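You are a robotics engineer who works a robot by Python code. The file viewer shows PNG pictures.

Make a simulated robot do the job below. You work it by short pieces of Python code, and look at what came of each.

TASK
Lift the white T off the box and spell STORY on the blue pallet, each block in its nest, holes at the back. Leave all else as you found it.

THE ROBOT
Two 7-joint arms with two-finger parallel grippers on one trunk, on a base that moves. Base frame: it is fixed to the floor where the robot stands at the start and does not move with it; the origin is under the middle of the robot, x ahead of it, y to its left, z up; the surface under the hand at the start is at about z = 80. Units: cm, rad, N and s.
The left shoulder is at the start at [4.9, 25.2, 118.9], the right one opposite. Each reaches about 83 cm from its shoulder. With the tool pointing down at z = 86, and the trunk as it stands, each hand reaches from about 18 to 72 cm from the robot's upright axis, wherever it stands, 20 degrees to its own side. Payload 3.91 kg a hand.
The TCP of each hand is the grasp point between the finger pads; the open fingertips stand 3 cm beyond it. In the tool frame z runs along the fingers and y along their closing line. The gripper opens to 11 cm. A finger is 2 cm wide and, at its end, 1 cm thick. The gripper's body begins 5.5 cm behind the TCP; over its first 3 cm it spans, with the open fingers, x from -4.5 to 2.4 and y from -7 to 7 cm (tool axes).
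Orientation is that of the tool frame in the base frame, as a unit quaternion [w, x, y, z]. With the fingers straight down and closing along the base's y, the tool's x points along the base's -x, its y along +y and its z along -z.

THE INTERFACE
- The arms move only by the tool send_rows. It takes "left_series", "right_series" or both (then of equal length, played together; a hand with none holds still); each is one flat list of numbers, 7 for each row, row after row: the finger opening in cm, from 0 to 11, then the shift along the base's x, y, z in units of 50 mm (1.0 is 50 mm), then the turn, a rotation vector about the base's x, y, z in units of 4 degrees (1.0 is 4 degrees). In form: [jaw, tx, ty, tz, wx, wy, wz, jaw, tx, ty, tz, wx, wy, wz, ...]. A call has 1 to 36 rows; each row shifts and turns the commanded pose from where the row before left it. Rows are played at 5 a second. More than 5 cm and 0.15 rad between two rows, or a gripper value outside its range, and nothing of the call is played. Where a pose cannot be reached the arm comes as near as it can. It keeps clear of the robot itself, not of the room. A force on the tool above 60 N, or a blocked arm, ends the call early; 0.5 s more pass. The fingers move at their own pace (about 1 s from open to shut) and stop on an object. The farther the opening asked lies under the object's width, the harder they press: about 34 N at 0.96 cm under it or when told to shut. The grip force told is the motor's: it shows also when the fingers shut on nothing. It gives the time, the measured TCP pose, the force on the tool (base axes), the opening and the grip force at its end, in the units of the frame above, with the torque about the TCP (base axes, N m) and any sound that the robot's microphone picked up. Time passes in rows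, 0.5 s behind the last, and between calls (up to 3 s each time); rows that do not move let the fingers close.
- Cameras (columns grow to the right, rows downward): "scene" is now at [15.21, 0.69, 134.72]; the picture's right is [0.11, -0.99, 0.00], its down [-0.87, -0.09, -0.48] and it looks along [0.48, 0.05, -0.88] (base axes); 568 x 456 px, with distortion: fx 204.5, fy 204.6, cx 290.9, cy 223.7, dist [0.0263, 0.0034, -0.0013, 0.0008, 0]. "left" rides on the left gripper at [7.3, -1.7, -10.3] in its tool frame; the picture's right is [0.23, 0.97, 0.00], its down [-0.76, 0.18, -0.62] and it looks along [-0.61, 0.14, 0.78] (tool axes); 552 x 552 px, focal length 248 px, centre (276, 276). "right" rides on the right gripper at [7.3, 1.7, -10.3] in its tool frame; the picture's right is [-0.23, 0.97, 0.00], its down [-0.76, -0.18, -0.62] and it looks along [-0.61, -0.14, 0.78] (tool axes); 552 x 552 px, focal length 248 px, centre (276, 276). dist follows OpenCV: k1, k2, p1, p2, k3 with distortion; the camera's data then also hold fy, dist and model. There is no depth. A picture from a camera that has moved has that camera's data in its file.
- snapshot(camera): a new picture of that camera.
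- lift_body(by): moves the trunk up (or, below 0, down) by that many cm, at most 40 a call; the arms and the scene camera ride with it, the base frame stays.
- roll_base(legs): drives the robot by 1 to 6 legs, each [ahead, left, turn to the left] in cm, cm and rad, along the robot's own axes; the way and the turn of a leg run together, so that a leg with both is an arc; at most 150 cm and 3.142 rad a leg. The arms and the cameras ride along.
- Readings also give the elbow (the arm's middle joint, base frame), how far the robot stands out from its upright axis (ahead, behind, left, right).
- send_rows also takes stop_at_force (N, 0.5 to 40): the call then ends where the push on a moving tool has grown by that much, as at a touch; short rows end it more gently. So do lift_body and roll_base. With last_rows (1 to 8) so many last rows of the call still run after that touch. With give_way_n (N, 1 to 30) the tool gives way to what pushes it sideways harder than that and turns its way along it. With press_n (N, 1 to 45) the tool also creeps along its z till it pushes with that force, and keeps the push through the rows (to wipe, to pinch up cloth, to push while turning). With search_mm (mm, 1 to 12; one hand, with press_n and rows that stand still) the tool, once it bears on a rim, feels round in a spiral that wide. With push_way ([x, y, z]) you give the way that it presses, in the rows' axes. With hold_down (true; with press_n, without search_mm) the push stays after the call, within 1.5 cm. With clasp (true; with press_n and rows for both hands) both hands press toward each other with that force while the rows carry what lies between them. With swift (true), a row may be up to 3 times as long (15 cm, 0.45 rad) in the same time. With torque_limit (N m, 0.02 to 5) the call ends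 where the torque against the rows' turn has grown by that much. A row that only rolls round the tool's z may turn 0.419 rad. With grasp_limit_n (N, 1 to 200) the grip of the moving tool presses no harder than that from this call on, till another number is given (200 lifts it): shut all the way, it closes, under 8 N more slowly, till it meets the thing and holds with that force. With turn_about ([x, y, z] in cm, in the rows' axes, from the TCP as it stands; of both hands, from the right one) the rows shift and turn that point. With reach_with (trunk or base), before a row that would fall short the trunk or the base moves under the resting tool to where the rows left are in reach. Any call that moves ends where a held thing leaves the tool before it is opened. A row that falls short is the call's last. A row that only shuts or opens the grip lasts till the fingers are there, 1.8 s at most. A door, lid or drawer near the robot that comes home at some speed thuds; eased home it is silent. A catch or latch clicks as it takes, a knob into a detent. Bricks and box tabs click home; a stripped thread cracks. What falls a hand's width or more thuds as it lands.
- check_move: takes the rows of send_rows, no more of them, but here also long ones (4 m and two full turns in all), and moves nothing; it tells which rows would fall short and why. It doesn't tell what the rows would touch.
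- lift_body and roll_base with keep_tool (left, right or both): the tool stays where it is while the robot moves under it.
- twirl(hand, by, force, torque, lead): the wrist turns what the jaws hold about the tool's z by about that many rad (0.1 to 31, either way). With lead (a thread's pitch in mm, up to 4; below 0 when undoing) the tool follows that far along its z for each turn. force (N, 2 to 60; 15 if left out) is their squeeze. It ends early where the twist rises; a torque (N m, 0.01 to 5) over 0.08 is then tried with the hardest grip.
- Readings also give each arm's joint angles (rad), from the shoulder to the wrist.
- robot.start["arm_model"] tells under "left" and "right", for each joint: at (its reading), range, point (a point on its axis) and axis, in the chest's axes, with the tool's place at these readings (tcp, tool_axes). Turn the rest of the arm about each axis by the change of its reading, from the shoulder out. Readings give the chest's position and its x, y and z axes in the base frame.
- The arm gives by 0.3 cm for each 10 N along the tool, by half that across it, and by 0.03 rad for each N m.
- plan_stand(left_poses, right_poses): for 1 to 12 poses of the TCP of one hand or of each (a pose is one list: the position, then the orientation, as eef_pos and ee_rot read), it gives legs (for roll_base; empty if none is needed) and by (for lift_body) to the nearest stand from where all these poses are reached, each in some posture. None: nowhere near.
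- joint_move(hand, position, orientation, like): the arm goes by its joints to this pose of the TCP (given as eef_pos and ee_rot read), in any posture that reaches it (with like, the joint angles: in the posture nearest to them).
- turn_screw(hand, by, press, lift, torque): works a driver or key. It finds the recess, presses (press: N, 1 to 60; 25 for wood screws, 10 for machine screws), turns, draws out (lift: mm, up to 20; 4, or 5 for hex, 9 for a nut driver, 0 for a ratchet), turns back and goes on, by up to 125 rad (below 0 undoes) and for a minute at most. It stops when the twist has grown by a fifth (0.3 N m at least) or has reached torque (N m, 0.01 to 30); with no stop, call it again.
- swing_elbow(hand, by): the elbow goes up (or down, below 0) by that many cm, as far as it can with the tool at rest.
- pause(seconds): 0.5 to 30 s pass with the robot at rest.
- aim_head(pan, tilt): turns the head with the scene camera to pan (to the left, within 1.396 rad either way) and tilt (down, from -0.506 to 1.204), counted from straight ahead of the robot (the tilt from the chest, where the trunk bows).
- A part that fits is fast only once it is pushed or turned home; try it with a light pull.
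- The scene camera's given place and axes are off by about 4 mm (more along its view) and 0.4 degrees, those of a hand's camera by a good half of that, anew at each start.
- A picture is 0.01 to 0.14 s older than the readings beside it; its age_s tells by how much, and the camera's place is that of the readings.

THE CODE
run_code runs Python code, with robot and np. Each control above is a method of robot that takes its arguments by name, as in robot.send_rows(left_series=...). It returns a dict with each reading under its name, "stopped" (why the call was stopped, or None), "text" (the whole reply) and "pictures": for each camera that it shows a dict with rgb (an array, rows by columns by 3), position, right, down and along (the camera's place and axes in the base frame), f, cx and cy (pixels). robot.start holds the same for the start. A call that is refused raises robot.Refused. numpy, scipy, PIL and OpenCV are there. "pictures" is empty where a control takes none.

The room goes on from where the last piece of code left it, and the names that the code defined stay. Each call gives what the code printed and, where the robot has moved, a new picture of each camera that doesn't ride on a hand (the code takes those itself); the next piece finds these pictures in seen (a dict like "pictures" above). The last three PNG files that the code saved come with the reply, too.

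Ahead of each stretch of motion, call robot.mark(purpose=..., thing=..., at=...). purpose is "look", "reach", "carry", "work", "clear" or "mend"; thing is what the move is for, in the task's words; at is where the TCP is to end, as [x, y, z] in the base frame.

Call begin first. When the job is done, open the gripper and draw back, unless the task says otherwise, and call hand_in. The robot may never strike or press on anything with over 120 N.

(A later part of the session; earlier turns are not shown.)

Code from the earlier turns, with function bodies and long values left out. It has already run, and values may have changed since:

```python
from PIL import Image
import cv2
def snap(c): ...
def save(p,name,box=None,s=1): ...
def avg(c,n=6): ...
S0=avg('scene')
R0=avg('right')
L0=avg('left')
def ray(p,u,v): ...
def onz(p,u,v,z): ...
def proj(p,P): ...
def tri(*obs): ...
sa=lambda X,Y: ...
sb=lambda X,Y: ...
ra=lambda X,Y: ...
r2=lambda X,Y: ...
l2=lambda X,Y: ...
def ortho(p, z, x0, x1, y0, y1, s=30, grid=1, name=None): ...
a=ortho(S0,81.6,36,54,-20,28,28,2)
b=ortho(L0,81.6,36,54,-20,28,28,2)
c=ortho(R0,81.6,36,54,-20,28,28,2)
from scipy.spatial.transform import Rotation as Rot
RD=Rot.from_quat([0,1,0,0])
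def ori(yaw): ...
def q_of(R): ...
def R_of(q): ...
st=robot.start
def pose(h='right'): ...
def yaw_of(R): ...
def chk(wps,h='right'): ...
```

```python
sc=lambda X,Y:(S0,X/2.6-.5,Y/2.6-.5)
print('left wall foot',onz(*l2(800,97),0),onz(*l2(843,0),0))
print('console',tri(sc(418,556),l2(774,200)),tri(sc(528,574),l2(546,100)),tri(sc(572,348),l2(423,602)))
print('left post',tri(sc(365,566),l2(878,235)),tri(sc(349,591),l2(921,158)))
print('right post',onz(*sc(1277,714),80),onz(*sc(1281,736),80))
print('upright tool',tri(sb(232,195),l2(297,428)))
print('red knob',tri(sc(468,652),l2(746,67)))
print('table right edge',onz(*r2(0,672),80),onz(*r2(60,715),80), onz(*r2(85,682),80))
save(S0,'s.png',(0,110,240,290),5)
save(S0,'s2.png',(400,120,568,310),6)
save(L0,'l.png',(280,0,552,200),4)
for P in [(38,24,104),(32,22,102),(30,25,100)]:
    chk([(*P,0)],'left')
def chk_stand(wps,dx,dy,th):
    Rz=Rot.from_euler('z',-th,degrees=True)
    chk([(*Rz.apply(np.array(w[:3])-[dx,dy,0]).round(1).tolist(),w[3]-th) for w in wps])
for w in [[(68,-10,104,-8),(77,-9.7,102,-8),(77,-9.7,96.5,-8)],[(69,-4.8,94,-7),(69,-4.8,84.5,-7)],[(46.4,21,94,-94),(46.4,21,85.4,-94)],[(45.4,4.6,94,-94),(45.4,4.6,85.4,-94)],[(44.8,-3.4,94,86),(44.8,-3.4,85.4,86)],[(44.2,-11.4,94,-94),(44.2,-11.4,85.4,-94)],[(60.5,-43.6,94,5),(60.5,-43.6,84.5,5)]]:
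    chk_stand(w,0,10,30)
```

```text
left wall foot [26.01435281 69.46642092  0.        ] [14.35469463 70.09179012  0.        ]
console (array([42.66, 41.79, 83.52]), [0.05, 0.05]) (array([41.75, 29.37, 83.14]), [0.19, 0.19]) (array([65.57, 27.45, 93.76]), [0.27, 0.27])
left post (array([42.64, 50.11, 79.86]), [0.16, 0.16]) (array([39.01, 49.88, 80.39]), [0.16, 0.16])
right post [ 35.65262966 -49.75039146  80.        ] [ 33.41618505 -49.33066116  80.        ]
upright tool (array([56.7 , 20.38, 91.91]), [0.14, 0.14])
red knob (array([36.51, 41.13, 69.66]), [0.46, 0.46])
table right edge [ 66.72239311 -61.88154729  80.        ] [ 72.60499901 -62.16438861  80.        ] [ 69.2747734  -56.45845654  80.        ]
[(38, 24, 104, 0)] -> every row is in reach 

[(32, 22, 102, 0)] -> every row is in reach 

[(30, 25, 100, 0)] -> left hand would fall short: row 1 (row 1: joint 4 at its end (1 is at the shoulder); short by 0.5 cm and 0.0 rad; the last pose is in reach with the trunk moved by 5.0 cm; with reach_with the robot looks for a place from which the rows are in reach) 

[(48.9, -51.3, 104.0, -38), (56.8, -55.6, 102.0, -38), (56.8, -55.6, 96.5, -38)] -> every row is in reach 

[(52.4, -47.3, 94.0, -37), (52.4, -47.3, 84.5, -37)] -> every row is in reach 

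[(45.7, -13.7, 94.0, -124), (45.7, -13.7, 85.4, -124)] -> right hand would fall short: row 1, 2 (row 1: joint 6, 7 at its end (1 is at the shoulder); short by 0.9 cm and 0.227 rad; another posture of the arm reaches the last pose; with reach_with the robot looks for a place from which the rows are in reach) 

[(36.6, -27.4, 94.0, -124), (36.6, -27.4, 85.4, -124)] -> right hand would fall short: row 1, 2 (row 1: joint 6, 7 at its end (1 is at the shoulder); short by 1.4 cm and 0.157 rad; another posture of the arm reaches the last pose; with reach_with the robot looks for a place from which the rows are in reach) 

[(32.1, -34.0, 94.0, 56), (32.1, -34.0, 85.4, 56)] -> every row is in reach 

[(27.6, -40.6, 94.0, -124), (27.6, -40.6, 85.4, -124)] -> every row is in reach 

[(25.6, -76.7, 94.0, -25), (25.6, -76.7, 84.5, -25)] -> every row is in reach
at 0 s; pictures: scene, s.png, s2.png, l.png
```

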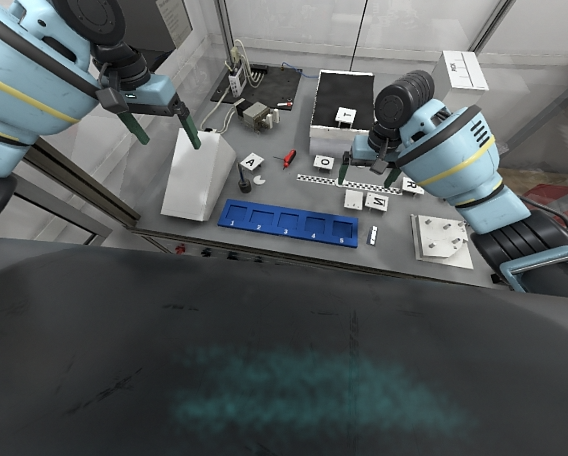

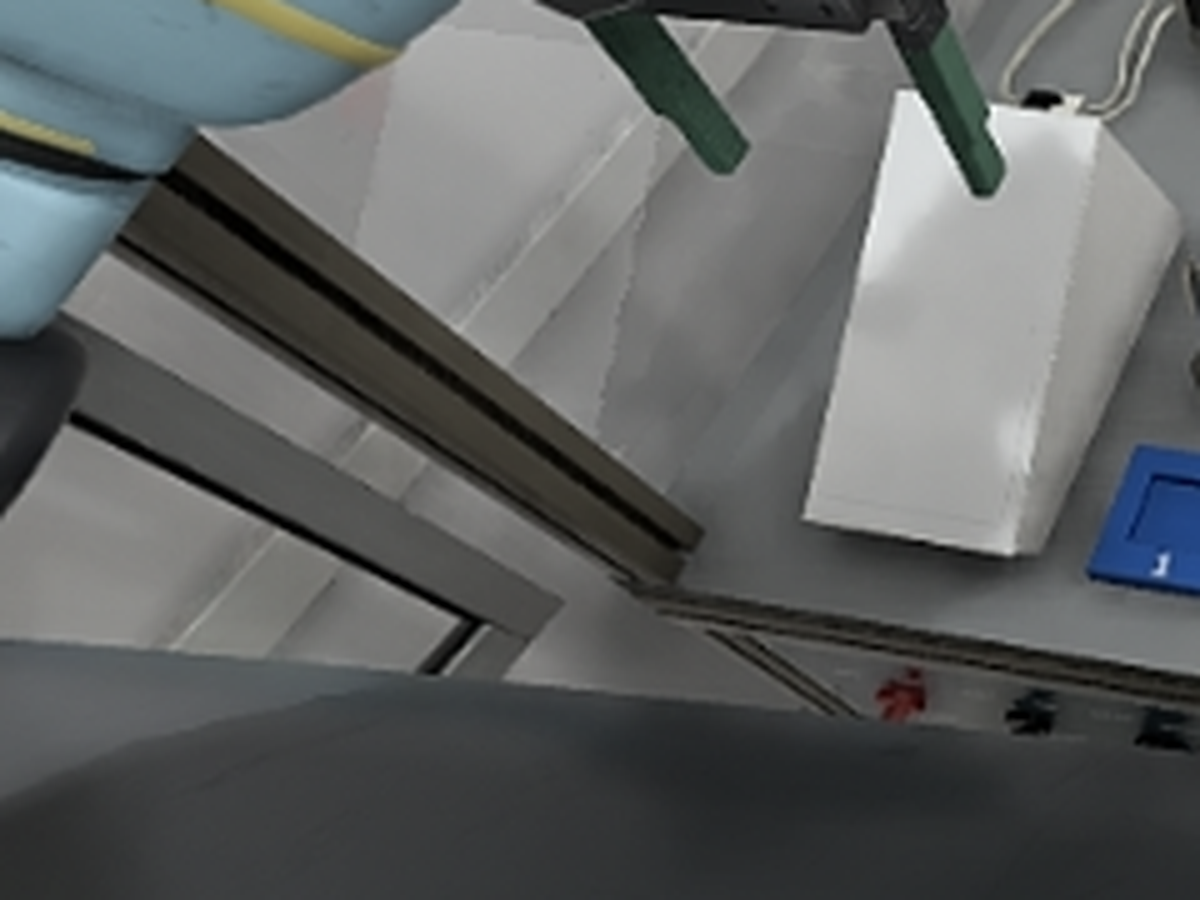

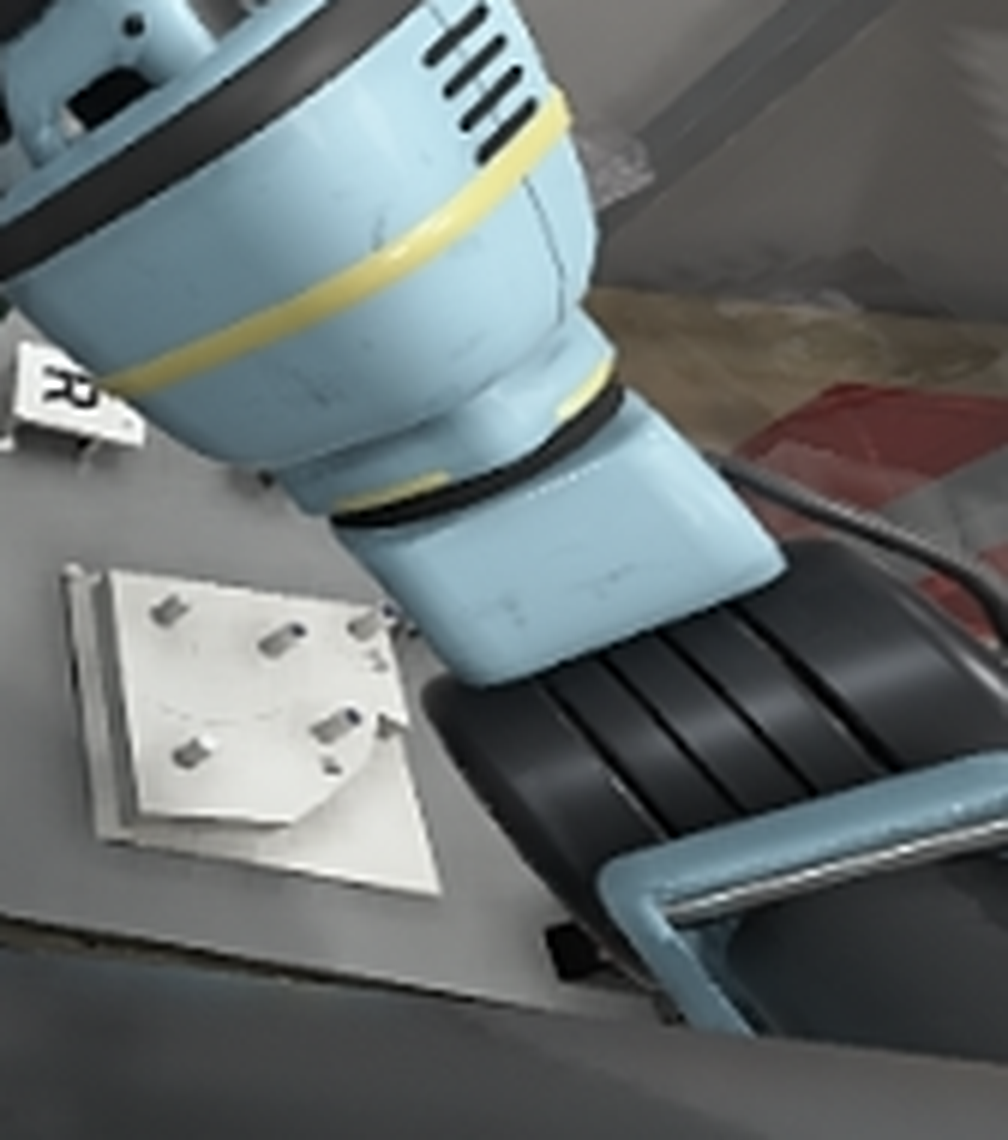

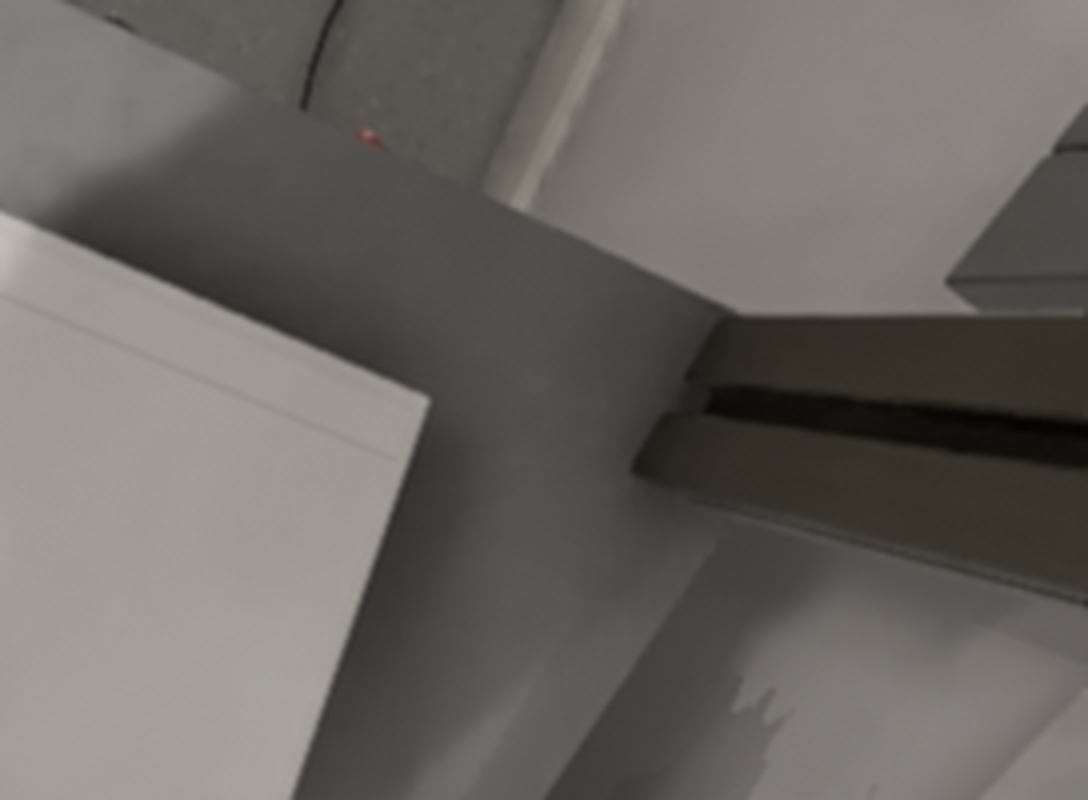

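```python
sd=lambda X,Y:(S0,X/5-.5,110+Y/5-.5)
ld=lambda X,Y:(L0,280+X/4-.5,Y/4-.5)
print('door',tri(sd(562,602),ld(947,281)),tri(sd(531,642),ld(1053,154)))
for z in (80,81,82): print(onz(*sd(562,602),z),onz(*sd(505,679),z),onz(*ld(947,281),z),onz(*ld(1087,105),z))
print('red', onz(*sc(1440,480),0),onz(*sc(1440,480),60))
print('back right post', onz(*sc(1230,135),100), onz(*sc(1230,135),105))
from scipy.optimize import least_squares
AM=robot.start['arm_model']
def fk(q,h='right'):
    m=AM[h];R=np.eye(3);t=np.zeros(3);pts=[]
    for i in range(7):
        p=np.array(m['point'][i]);a=np.array(m['axis'][i]);a=a/np.linalg.norm(a)
        pts.append(R@p+t)
        Ri=Rot.from_rotvec(a*(q[i]-m['at'][i])).as_matrix()
        t=R@(p-Ri@p)+t;R=R@Ri
    return R@np.array(m['tcp'])+t,R@np.array(m['tool_axes']).T,np.array(pts)
C0=np.array(robot.start['chest position']);A0=np.array(robot.start['chest axes']).T
def chest(dx,dy,th):
    Rz=Rot.from_euler('z',th,degrees=True).as_matrix();return Rz@C0+[dx,dy,0],Rz@A0
def ik(P,R,stand=(0,0,0),q0=None,h='right',ez=None):
    C,A=chest(*stand);m=AM[h];lo,hi=np.array(m['range']).T
    q0=np.array(m['at'] if q0 is None else q0)
    def f(q):
        p,Rm,pts=fk(q,h)
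        r=[*(A@p+C-P),*(30*(Rot.from_matrix(A@Rm)*R.inv()).as_rotvec()),*(0.05*(q-q0))]
        if ez is not None:r.append(.05*((A@pts[3]+C)[2]-ez))
        return r
    s=least_squares(f,np.clip(q0,lo+.031,hi-.031),bounds=(lo+.03,hi-.03))
    return s.x.round(2),(A@fk(s.x,h)[2][3]+C).round(1),round(float(np.linalg.norm(s.fun[:6])),2)
print(ik(*pose()))
for stand in [(0,0,0),(0,0,30),(3,0,25),(0,0,40)]:
    print(stand)
    for n,w in [('T',(77,-9.7,96.5,-8)),('T',(77,-9.7,96.5,82)),('O',(69,-4.8,84.5,-7)),('O',(69,-4.8,84.5,173)),('n1',(46.4,21,85.4,-4)),('n1',(46.4,21,85.4,-94)),('n1',(46.4,21,85.4,86)),('n3',(45.4,4.6,85.4,-94)),('n5',(44.2,-11.4,85.4,-4)),('S',(60.5,-43.6,84.5,95)),('R',(61.5,-33.5,84.5,-100))]:
        print(n,w[3],ik(np.array(w[:3]),ori(w[3]),stand))
for P in [(38,24,104),(32,22,102),(40,10,104),(36,10,102)]: print(P,ik(np.array(P),ori(0),h='left'))
```

```text
door (array([37.12, 54.87, 80.97]), [0.2, 0.2]) (array([34.53, 55.4 , 80.91]), [0.11, 0.11])
[37.48918263 56.1183651  80.        ] [32.52023818 56.65011195 80.        ] [37.02572753 55.33432122 80.        ] [33.4277128  55.98092564 80.        ]
[37.08203382 55.10541983 81.        ] [32.20389611 55.62744908 81.        ] [37.21680681 54.61443869 81.        ] [33.72242153 55.24241972 81.        ]
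[36.67488502 54.09247456 82.        ] [31.88755404 54.60478622 82.        ] [37.40788608 53.89455617 82.        ] [34.01713026 54.5039138  82.        ]
red [ 146.48815652 -195.29593922    0.        ] [  88.02104406 -108.01003992   60.        ]
back right post [105.53466157 -50.44453558 100.        ] [ 92.52707782 -43.08069117 105.        ]
(array([ 1.34,  0.36, -0.84,  1.54,  0.95, -1.97,  0.84]), array([ 32.4, -34.7, 102.6]), 0.0)
(0, 0, 0)
T -8 (array([ 1.8 , -0.18, -0.39,  0.19,  0.36, -1.47,  0.39]), array([ 37.4, -18.2, 117.2]), 8.14)
T 82 (array([ 1.88, -0.12, -1.48,  0.19,  1.45, -1.39, -1.12]), array([ 37.4, -18.2, 117.2]), 8.15)
O -7 (array([ 1.67, -0.21, -1.26,  0.19,  1.16, -1.31,  0.52]), array([ 35.8, -15.3, 111.3]), 4.08)
O 173 (array([ 1.67, -0.21, -1.28,  0.19,  1.18, -1.31, -2.62]), array([ 35.8, -15.3, 111.3]), 4.09)
n1 -4 (array([ 1.6 , -0.37, -1.57,  0.87,  1.24, -1.41,  1.33]), array([ 33. , -10.3, 108.9]), 2.91)
n1 -94 (array([ 1.6 , -0.37, -1.57,  0.87,  1.24, -1.41,  2.9 ]), array([ 33. , -10.3, 108.9]), 2.91)
n1 86 (array([ 1.6 , -0.37, -1.57,  0.87,  1.24, -1.41, -0.24]), array([ 33. , -10.3, 108.9]), 2.92)
n3 -94 (array([ 0.86, -0.37, -0.51,  1.39, -0.05, -1.98,  2.24]), array([ 21.6, -11.7,  93.3]), 1.46)
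n5 -4 (array([ 1.08,  0.39, -0.92,  1.82,  0.83, -1.91,  1.09]), array([ 26.9, -35.6,  96.1]), 0.0)
S 95 (array([ 1.42,  0.66, -0.94,  0.86,  1.08, -1.52, -1.57]), array([ 29.8, -43.6, 106.5]), 0.0)
R -100 (array([ 1.28,  0.42, -0.57,  0.98,  0.7 , -1.7 ,  1.93]), array([ 30.9, -37.2, 101.9]), 0.0)
(0, 0, 30)
T -8 (array([ 1.57,  0.65, -0.72,  0.82,  0.92, -1.78,  0.63]), array([ 49.1, -22. , 110.9]), 0.0)
T 82 (array([ 1.61,  0.68, -0.86,  0.82,  1.04, -1.74, -0.91]), array([ 49.2, -22.7, 111.9]), 0.0)
O -7 (array([ 1.21,  0.65, -0.68,  1.19,  0.9 , -1.68,  0.89]), array([ 45.2, -24.4, 102.1]), 0.0)
O 173 (array([ 1.36,  0.75, -1.02,  1.19,  1.14, -1.53, -2.17]), array([ 46.8, -26.1, 105.9]), 0.0)
n1 -4 (array([ 1.17,  0.12, -0.87,  1.44,  0.69, -1.88,  1.48]), array([39.6, -8.2, 97.2]), 0.0)
n1 -94 (array([ 0.89, -0.37, -0.18,  1.42, -0.25, -1.98,  2.4 ]), array([25.9,  0.4, 93.6]), 1.11)
n1 86 (array([ 1.33,  0.22, -1.12,  1.44,  0.94, -1.74,  0.04]), array([ 43.2,  -9.5, 101. ]), 0.0)
n3 -94 (array([ 0.84,  0.49, -0.64,  1.97,  0.73, -1.98,  2.97]), array([ 37.5, -23.6,  93.1]), 1.16)
n5 -4 (array([ 0.65,  1.13, -0.63,  2.29,  1.05, -1.62,  1.5 ]), array([ 37.2, -41.5, 104.4]), 0.0)
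S 95 (array([ 0.11,  1.01,  0.51,  1.43,  1.  , -1.67, -1.52]), array([ 29.7, -45.2, 102.1]), 0.0)
R -100 (array([ 0.49,  0.65,  0.5 ,  1.58,  0.54, -1.98,  1.85]), array([ 32.3, -35. ,  93.7]), 0.0)
(3, 0, 25)
T -8 (array([ 1.55,  0.57, -0.73,  0.91,  0.92, -1.81,  0.7 ]), array([ 50. , -23.6, 109.9]), 0.0)
T 82 (array([ 1.6 ,  0.61, -0.88,  0.91,  1.05, -1.76, -0.84]), array([ 50.3, -24.5, 111.2]), 0.0)
O -7 (array([ 1.22,  0.56, -0.72,  1.24,  0.87, -1.7 ,  0.93]), array([ 46. , -25.3, 101.3]), 0.0)
O 173 (array([ 1.39,  0.67, -1.07,  1.24,  1.13, -1.55, -2.11]), array([ 47.9, -27.2, 105.5]), 0.0)
n1 -4 (array([ 1.18,  0.02, -0.93,  1.42,  0.67, -1.89,  1.49]), array([40.1, -8.3, 97.1]), 0.0)
n1 -94 (array([ 1.05, -0.1 , -0.73,  1.42,  0.41, -1.98,  2.9 ]), array([36.2, -6.5, 94.8]), 0.0)
n1 86 (array([ 1.34,  0.11, -1.18,  1.42,  0.92, -1.74,  0.07]), array([ 43.9,  -9.6, 100.9]), 0.0)
n3 -94 (array([ 0.87,  0.41, -0.73,  1.97,  0.7 , -1.98,  2.97]), array([ 38.1, -23.9,  92.4]), 1.82)
n5 -4 (array([ 0.61,  0.91, -0.57,  2.31,  0.93, -1.82,  1.44]), array([ 35.7, -40.5,  98.5]), 0.0)
S 95 (array([ 1.06,  1.59, -1.19,  1.51,  1.62, -1.07, -1.31]), array([ 34., -50., 118.]), 0.0)
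R -100 (array([ 0.5 ,  0.65,  0.36,  1.65,  0.6 , -1.98,  1.93]), array([ 32.5, -37.2,  93.6]), 0.0)
(0, 0, 40)
T -8 (array([ 1.33,  0.96, -0.55,  1.11,  1.03, -1.83,  0.74]), array([ 50.7, -24.6, 109.2]), 0.0)
T 82 (array([ 1.39,  1.01, -0.72,  1.11,  1.14, -1.77, -0.8 ]), array([ 50.9, -25.4, 110.7]), 0.0)
O -7 (array([ 0.96,  0.91, -0.51,  1.41,  1.01, -1.66,  0.98]), array([ 47.1, -26.5, 102.5]), 0.0)
O 173 (array([ 1.16,  1.04, -0.89,  1.41,  1.22, -1.49, -2.07]), array([ 48.8, -27.9, 107.1]), 0.0)
n1 -4 (array([ 1.06,  0.31, -0.74,  1.65,  0.71, -1.94,  1.57]), array([42.2, -8.2, 95.4]), 0.0)
n1 -94 (array([ 0.79, -0.37,  0.03,  1.62, -0.4 , -1.98,  2.28]), array([23.9,  2.9, 91.7]), 2.36)
n1 86 (array([ 1.24,  0.45, -1.04,  1.65,  0.96, -1.76,  0.16]), array([ 46.7,  -9.6, 100.2]), 0.0)
n3 -94 (array([ 0.59,  0.6 , -0.37,  2.13,  0.72, -1.98,  2.97]), array([ 38.1, -24.1,  92. ]), 2.04)
n5 -4 (array([ 0.96,  1.55, -1.18,  2.41,  1.1 , -1.21,  1.71]), array([ 43.4, -39.7, 116.6]), 0.0)
S 95 (array([-0.15,  0.83,  0.95,  1.48,  0.91, -1.75, -1.64]), array([ 29.9, -41.8, 100. ]), 0.0)
R -100 (array([ 0.21,  0.65,  0.83,  1.66,  0.6 , -1.98,  1.83]), array([ 32.3, -34.2,  93.6]), 0.0)
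(38, 24, 104) (array([ 1.5 ,  0.9 , -0.91,  2.24,  1.54, -1.98,  1.24]), array([ 26.1,  49.8, 110.9]), 0.0)
(32, 22, 102) (array([ 1.41,  0.89, -0.89,  2.45,  1.54, -1.98,  1.44]), array([ 25.4,  49.6, 108.9]), 0.0)
(40, 10, 104) (array([ 1.64,  0.47, -1.11,  2.04,  1.47, -1.98,  1.49]), array([ 34.7,  38. , 111.1]), 0.0)
(36, 10, 102) (array([ 1.57,  0.49, -1.12,  2.19,  1.46, -1.98,  1.6 ]), array([ 33.9,  38.4, 109.2]), 0.0)
at 0 s; pictures: none, as the robot has not moved
```

```python
def chk2(wps,dx,dy,th,h='right'):
    Rz=Rot.from_euler('z',-th,degrees=True)
    p,R=pose(h);y=yaw_of(R);rows=[]
    for w in wps:
        P=Rz.apply(np.array(w[:3])-[dx,dy,0]);rows+=[8,*((P-p)/5),0,0,(w[3]-th-y)/4];p=P;y=w[3]-th
    r=robot.check_move(**{h+'_series':[float(v) for v in rows]});t=r['text']
    return 'ok' if t.startswith('every') else t[28:120]
print(robot.check_move(left_series=[11,-1,0,0,0,0,0]).keys())
W={'Tw':[(70,-10,104,60),(77,-9.7,101,82),(77,-9.7,96.5,82)],'O':[(69,-4.8,92,-7),(69,-4.8,84.5,-7)],'n1':[(46.4,21,92,-4),(46.4,21,85.4,-4)],'n3':[(45.4,4.6,90,-94),(45.4,4.6,85.4,-94)],'n5':[(44.2,-11.4,90,-4),(44.2,-11.4,85.4,-4)],'n5l':[(44.2,-11.4,90,-94),(44.2,-11.4,85.4,-94)]}
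for dx,dy in [(0,0),(3,0),(0,-4),(-3,0)]:
    for th in (15,20,25,30):
        print(dx,dy,th,{k:v for k,v in ((k,chk2(w,dx,dy,th)) for k,w in W.items()) if v!='ok'})
q=None
for P,pit in [((47,28,102),0),((42,24,99),0),((36,22,96),0),((32,22,91),5),((30,24,85),10)]:
    R=Rot.from_euler('y',-pit,degrees=True)*ori(0)
    q,e,err=ik(np.array(P),R,q0=q,h='left');print(P,q,e,err,ik(np.array(P),R,q0=q,h='left',ez=80)[1:])
```

```text
dict_keys(['stopped', 'text', 'every row is in reach', 'pictures'])
0 0 15 {'Tw': ' row 2, 3 (row 2: the arm is stretched; short by 2.9 cm and 0.14 rad; no clear posture reach'}
0 0 20 {'Tw': ' row 2, 3 (row 2: the arm is stretched; short by 0.5 cm and 0.017 rad; the last pose is in r', 'n3': ' row 1 (row 1: joint 6, 7 at its end (1 is at the shoulder); short by 0.4 cm and 0.052 rad; '}
0 0 25 {'n3': ' row 1 (row 1: joint 6, 7 at its end (1 is at the shoulder); short by 0.7 cm and 0.105 rad; '}
0 0 30 {'n3': ' row 1, 2 (row 1: joint 6, 7 at its end (1 is at the shoulder); short by 1.0 cm and 0.157 ra'}
3 0 15 {'n3': ' row 1 (row 1: joint 6, 7 at its end (1 is at the shoulder); short by 0.7 cm and 0.087 rad; '}
3 0 20 {'n3': ' row 1 (row 1: joint 6, 7 at its end (1 is at the shoulder); short by 1.0 cm and 0.14 rad; a'}
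3 0 25 {'n3': ' row 1, 2 (row 1: joint 6, 7 at its end (1 is at the shoulder); short by 1.3 cm and 0.192 ra'}
3 0 30 {'n3': ' row 1, 2 (row 1: joint 6, 7 at its end (1 is at the shoulder); short by 1.8 cm and 0.244 ra'}
0 -4 15 {'Tw': ' row 2, 3 (row 2: the arm is stretched; short by 4.0 cm and 0.192 rad; no clear posture reac'}
0 -4 20 {'Tw': ' row 2, 3 (row 2: the arm is stretched; short by 1.6 cm and 0.07 rad; the last pose is in re', 'n3': ' row 1 (row 1: joint 6, 7 at its end (1 is at the shoulder); short by 0.4 cm and 0.052 rad; '}
0 -4 25 {'n3': ' row 1 (row 1: joint 6, 7 at its end (1 is at the shoulder); short by 0.6 cm and 0.122 rad; '}
0 -4 30 {'n3': ' row 1, 2 (row 1: joint 6, 7 at its end (1 is at the shoulder); short by 0.9 cm and 0.175 ra', 'n5l': ' row 1 (row 1: joint 6, 7 at its end (1 is at the shoulder); short by 0.4 cm and 0.035 rad; '}
-3 0 15 {'Tw': ' row 2, 3 (row 2: the arm is stretched; short by 6.2 cm and 0.314 rad; no clear posture reac', 'O': ' row 2 (row 2: the arm is stretched; short by 3.3 cm and 0.0 rad; the last pose is in reach '}
-3 0 20 {'Tw': ' row 2, 3 (row 2: the arm is stretched; short by 3.9 cm and 0.175 rad; no clear posture reac'}
-3 0 25 {'Tw': ' row 2, 3 (row 2: the arm is stretched; short by 1.6 cm and 0.07 rad; the last pose is in re'}
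-3 0 30 {'n3': ' row 1 (row 1: joint 6, 7 at its end (1 is at the shoulder); short by 0.4 cm and 0.07 rad; a'}
(47, 28, 102) [ 1.46  0.84 -0.86  1.89  1.36 -1.98  0.9 ] [ 27.   48.4 109.4] 0.0 (array([ 26.9,  48.4, 109.3]), 0.09)
(42, 24, 99) [ 1.36  0.83 -0.89  2.1   1.34 -1.95  1.09] [ 26.1  48.2 107.3] 0.0 (array([ 26.1,  47.8, 106.4]), 0.08)
(36, 22, 96) [ 1.25  0.86 -0.92  2.3   1.3  -1.92  1.26] [ 24.2  48.8 105.3] 0.0 (array([ 23.9,  48. , 103.6]), 0.08)
(32, 22, 91) [ 1.09  0.94 -1.01  2.46  1.06 -1.8   1.31] [ 20.4  50.5 103.6] 0.0 (array([18.1, 47.9, 98.2]), 0.06)
(30, 24, 85) [ 0.92  1.05 -1.11  2.48  0.76 -1.59  1.28] [ 15.8  52.9 103.6] 0.0 (array([ 5.8, 42.3, 90.2]), 0.04)
at 0 s; pictures: scene
```

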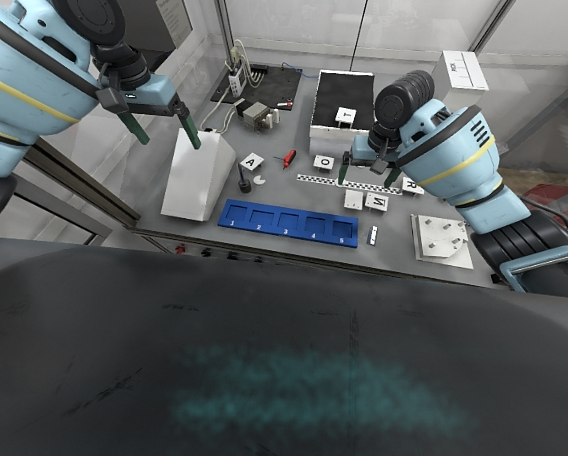

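```python
from scipy.interpolate import BSpline
def orip(yaw,pit=0): return Rot.from_euler('z',yaw,degrees=True)*Rot.from_euler('y',-pit,degrees=True)*RD
def ypr(R):
    y,p,r=(R*RD.inv()).as_euler('ZYX',degrees=True);return y,-p,r
JAW={'left':11.,'right':11.}
def path(h,wps,v=3.5,w=0.125,n=None,jaw=None,ramp=3):
    # wps: control points (x,y,z,yaw[,pitch]); the path ends on the last
    p0,R0_=pose(h);y0,pi0,ro0=ypr(R0_)
    y0+=360*round((wps[0][3]-y0)/360)
    C=np.array([[*p0,y0,pi0]]+[list(x)+[0]*(5-len(x)) for x in wps],float)
    k=min(2,len(C)-1);t=np.r_[[0]*k,np.linspace(0,1,len(C)-k+1),[1]*k]
    D=BSpline(t,C,k)(np.linspace(0,1,600));d=np.diff(D,axis=0)
    c=np.maximum(np.linalg.norm(d[:,:3],axis=1)/v,np.radians(np.linalg.norm(d[:,3:],axis=1))/w)+1e-9
    s=np.r_[0,np.cumsum(c)]
    def prof(n): i=np.arange(n);return np.minimum(1,np.minimum(i+1,n-i)/ramp)
    m=1
    while prof(m).sum()<s[-1]:m+=1
    n=max(m,n or 0);u=np.cumsum(prof(n));u=u/u[-1]
    X=np.stack([np.interp(u*s[-1],s,D[:,j]) for j in range(5)],1)
    j0=JAW[h];j1=j0 if jaw is None else jaw
    rows=[];p,R=p0,R0_
    for i,x in enumerate(X):
        Rn=Rot.from_euler('ZYX',[x[3],-x[4],ro0*(1-u[i])],degrees=True)*RD
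        rows.append([j1,*((x[:3]-p)/5),*(np.degrees((Rn*R.inv()).as_rotvec())/4)]);p,R=x[:3],Rn
    return np.array(rows)
def show(h='right'):
    print('t',st['time'],'stop',st['stopped'],h,st[h+'_eef_pos'],np.round(ypr(pose(h)[1]),1),'F',st[h+'_wrist_force'],'M',st[h+'_moment'],'open',st[h+'_opening'],st[h+'_finger_force'],'elbow',st[h+'_elbow'],'q',st[h+'_joint angles'])
    for l in st['text'].split('\n'):
        if not any(l.startswith(k) for k in ('time','left_','right_','trunk tr','robot x','stands','chest','head')):print('  ',l)
def send(left=None,right=None,**kw):
    global st
    N=len(left if left is not None else right)
    for i in range(0,N,36):
        a={h+'_series':[float(x) for x in np.array(r)[i:i+36].ravel()] for h,r in (('left',left),('right',right)) if r is not None}
        st=robot.send_rows(**a,**kw)
        if st['stopped']:break
    for h,r in (('left',left),('right',right)):
        if r is not None: JAW[h]=float(r[-1][0]);show(h)
a=path('left',[(46,24,103,0),(37,18,97,0)],v=2.5);b=path('right',[(56,-19,102,15),(62,-28,104,40)],jaw=8.5)
n=max(len(a),len(b))
a=path('left',[(46,24,103,0),(37,18,97,0)],n=n);b=path('right',[(56,-19,102,15),(62,-28,104,40)],jaw=8.5,n=n)
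c=robot.check_move(left_series=a.ravel().tolist(),right_series=b.ravel().tolist());print(n,c['text'])
if c['every row is in reach']:
    robot.mark(purpose='reach',thing='white T',at=[62,-28,104])
    send(a,b);print(st['stands out'])
    L1=avg('left',3);R1=avg('right',3);S1=avg('scene',3)
    save(L1,'l.png',s=2);save(R1,'r.png',s=2);save(S1,'s.png',(0,0,568,310),2.6)
```

```text
11 every row is in reach
at 0 s; pictures: scene
```

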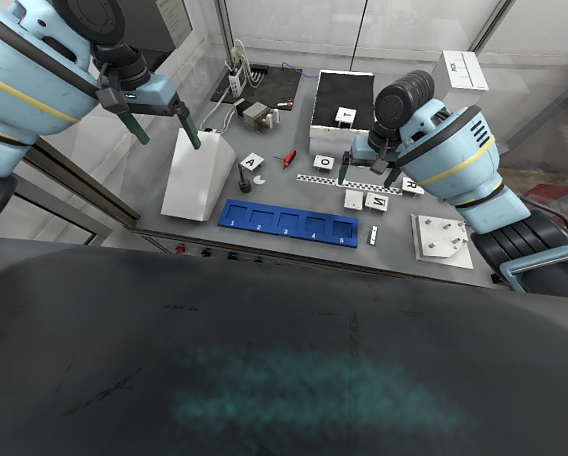

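```python
def ok(left=None,right=None):
    a={h+'_series':np.array(r)[:36].ravel().tolist() for h,r in (('left',left),('right',right)) if r is not None}
    t=robot.check_move(**a)['text'];print(len(left if left is not None else right),t);return t.startswith('every row')
if ok(a,b):
    robot.mark(purpose='reach',thing='white T',at=[62,-28,104])
    send(a,b);print(st['stands out'])
    L1=avg('left',3);R1=avg('right',3);S1=avg('scene',3)
    save(L1,'l.png',s=2);save(R1,'r.png',s=2);save(S1,'s.png',(0,0,568,310),2.6)
```

```text
11 every row is in reach
t 2.7 stop None left [36.91, 18.16, 97.11] [ 0. -0.  0.] F [1.1, 0.5, 0.4] M [-0.01, 0.03, 0.01] open 10.99 0.0 elbow [28.52, 47.55, 110.84] q [1.58, 0.813, -1.267, 2.25, 1.403, -1.752, 1.386]
   left joints allow a turn about the tool's z of: [4.363, -1.571]
   right joints allow a turn about the tool's z of: [3.142, -2.793]
t 2.7 stop None right [61.61, -28.14, 104.07] [40.  -0.2  0.1] F [-0.5, -0.5, 0.1] M [0.04, 0.0, 0.0] open 8.5 0.1 elbow [34.3, -41.13, 116.63] q [1.815, 0.567, -1.19, 1.145, 1.342, -1.815, -0.171]
   left joints allow a turn about the tool's z of: [4.363, -1.571]
   right joints allow a turn about the tool's z of: [3.142, -2.793]
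[67.1, 28.0, 54.5, 48.4]
at 3 s; pictures: scene, l.png, r.png, s.png
```

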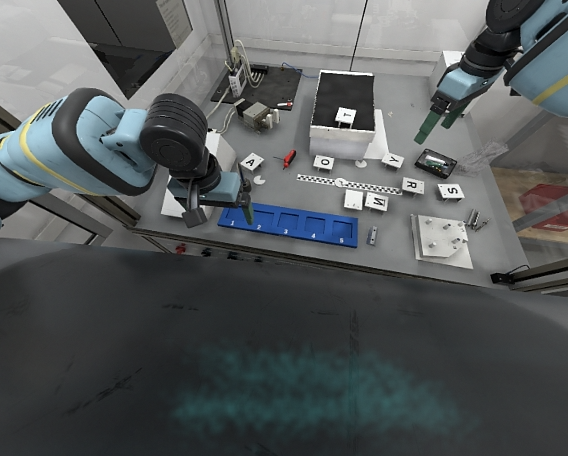

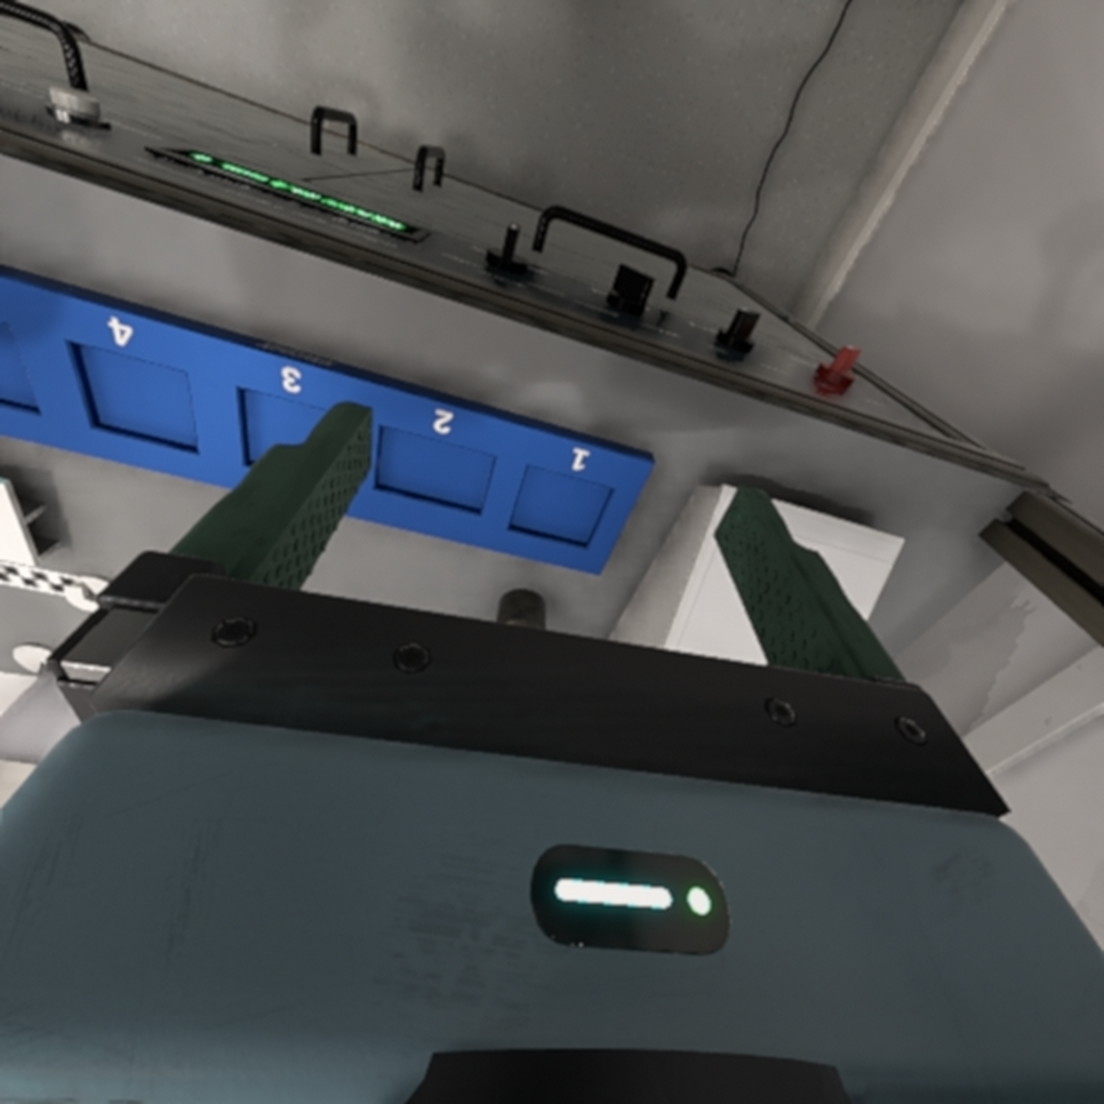

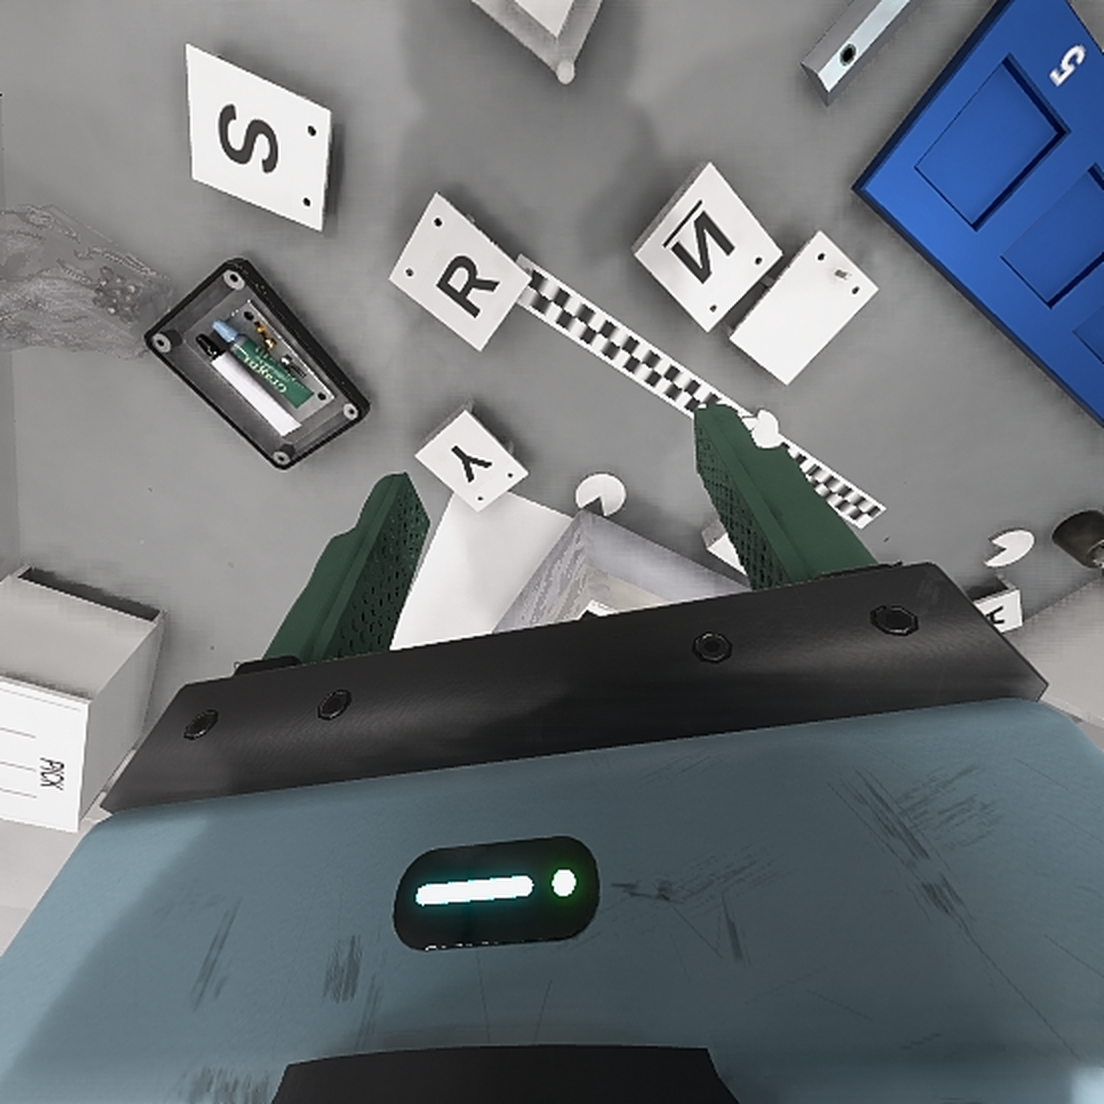

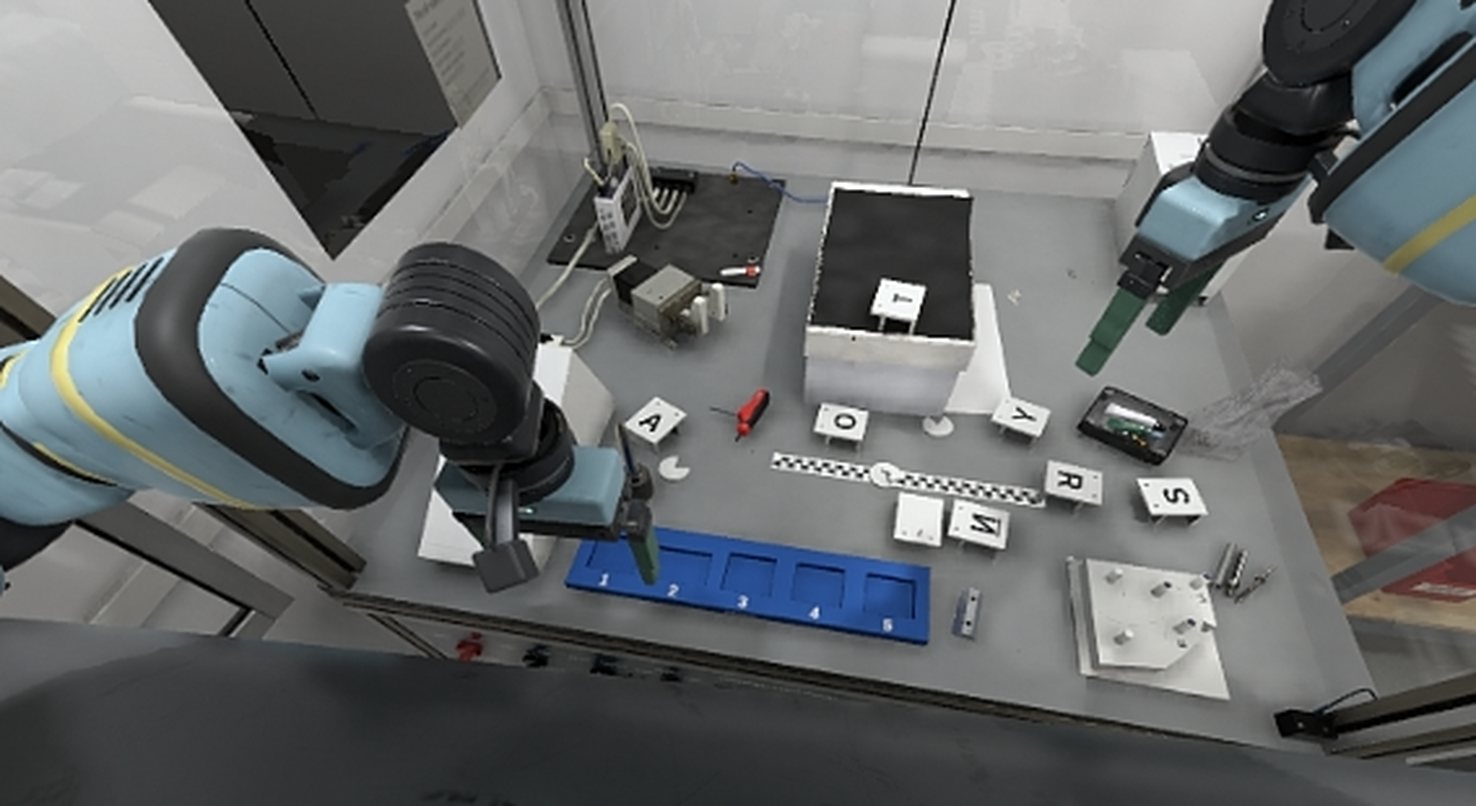

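```python
l3=lambda X,Y:(L1,X/2-.5,Y/2-.5); r3=lambda X,Y:(R1,X/2-.5,Y/2-.5); s3=lambda X,Y:(S1,X/2.6-.5,Y/2.6-.5)
for z in (0,20,40,70): print(z,[onz(*l3(X,0),z).round(1).tolist() for X in (0,200,400,600,800)])
print('cabinet foot',onz(*l3(90,42),0),onz(*l3(725,275),0))
print('edge',onz(*l3(0,152),80),onz(*l3(1020,490),80))
for z in (30,45,60,70):print(z,'handles',onz(*l3(335,110),z).round(1),onz(*l3(430,150),z).round(1),onz(*l3(620,232),z).round(1),'cable',onz(*l3(75,100),z).round(1),onz(*l3(50,15),z).round(1),onz(*l3(0,5),z).round(1))
print('right post',onz(*s3(1328,712),80),onz(*s3(1338,745),80))
print('S',[tri(r3(*a),ra(*b)) for a,b in [((186,44),(67,617)),((331,111),(228,562)),((323,231),(365,685)),((191,177),(216,727))]])
print('R',tri(r3(436,193),ra(412,548)),[onz(*r3(*a),82.9).round(2) for a in [(436,193),(389,277),(481,351),(529,278)]])
print('N',[tri(r3(*a),ra(*b)) for a,b in [((710,163),(667,197)),((781,256),(952,192)),((709,332),(972,402))]])
print('Y',[onz(*r3(*a),82.9).round(2) for a in [(466,409),(415,455),(478,512),(528,472)]])
print('box',onz(*r3(583,510),80),tri(r3(592,599),s3(975,343)))
save(S1,'s.png',(300,95,480,215),7)
save(R1,'r.png',(170,170,400,330),5)
```

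```text
0 [[30.2, -66.8, 0.0], [23.6, -38.1, 0.0], [16.9, -9.5, 0.0], [10.3, 19.1, 0.0], [3.6, 47.7, 0.0]]
20 [[30.1, -51.3, 20.0], [24.7, -28.0, 20.0], [19.3, -4.7, 20.0], [13.9, 18.6, 20.0], [8.5, 41.9, 20.0]]
40 [[30.0, -35.8, 40.0], [25.8, -17.8, 40.0], [21.7, 0.2, 40.0], [17.5, 18.1, 40.0], [13.3, 36.1, 40.0]]
70 [[29.8, -12.5, 70.0], [27.5, -2.5, 70.0], [25.2, 7.4, 70.0], [22.9, 17.4, 70.0], [20.6, 27.4, 70.0]]
cabinet foot [ 32.0263529  -55.35883745   0.        ] [39.13286727 52.52380856  0.        ]
edge [34.81204893 -6.77753355 80.        ] [39.07605583 49.54975565 80.        ]
30 handles [31.  -9.3 30. ] [32.2  1.8 30. ] [35.  26.8 30. ] cable [ 37.  -38.6  30. ] [ 30.1 -38.8  30. ] [ 30.5 -43.7  30. ]
45 handles [30.8 -4.3 45. ] [31.7  4.6 45. ] [33.9 24.8 45. ] cable [ 35.5 -27.9  45. ] [ 30.  -28.1  45. ] [ 30.3 -32.   45. ]
60 handles [30.5  0.7 60. ] [31.2  7.5 60. ] [32.9 22.8 60. ] cable [ 34.1 -17.3  60. ] [ 29.9 -17.4  60. ] [ 30.2 -20.4  60. ]
70 handles [30.3  4.  70. ] [30.9  9.4 70. ] [32.2 21.5 70. ] cable [ 33.2 -10.1  70. ] [ 29.9 -10.2  70. ] [ 30.  -12.6  70. ]
right post [ 36.43152579 -54.70030445  80.        ] [ 33.13959145 -54.29176888  80.        ]
S [(array([ 58.99, -48.52,  81.97]), [0.1, 0.1]), (array([ 58.28, -42.09,  81.95]), [0.12, 0.12]), (array([ 63.46, -41.36,  82.24]), [0.11, 0.11]), (array([ 64.29, -48.06,  81.94]), [0.07, 0.07])]
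R (array([ 59.03, -36.44,  82.01]), [0.14, 0.14]) [array([ 59.05, -36.24,  82.9 ]), array([ 63.93, -37.36,  82.9 ]), array([ 65.32, -31.23,  82.9 ]), array([ 60.38, -30.3 ,  82.9 ])]
N [(array([ 51.44, -24.27,  82.03]), [0.1, 0.1]), (array([ 52.89, -18.03,  81.84]), [0.15, 0.15]), (array([ 58.03, -19.21,  82.09]), [0.12, 0.12])]
Y [array([ 69.21, -30.73,  82.9 ]), array([ 74.  , -32.72,  82.9 ]), array([ 76.46, -26.99,  82.9 ]), array([ 71.6 , -25.07,  82.9 ])]
box [ 74.25763164 -18.88833773  80.        ] (array([ 73.48, -19.31,  92.07]), [0.34, 0.34])
at 3 s; pictures: s.png, r.png
```

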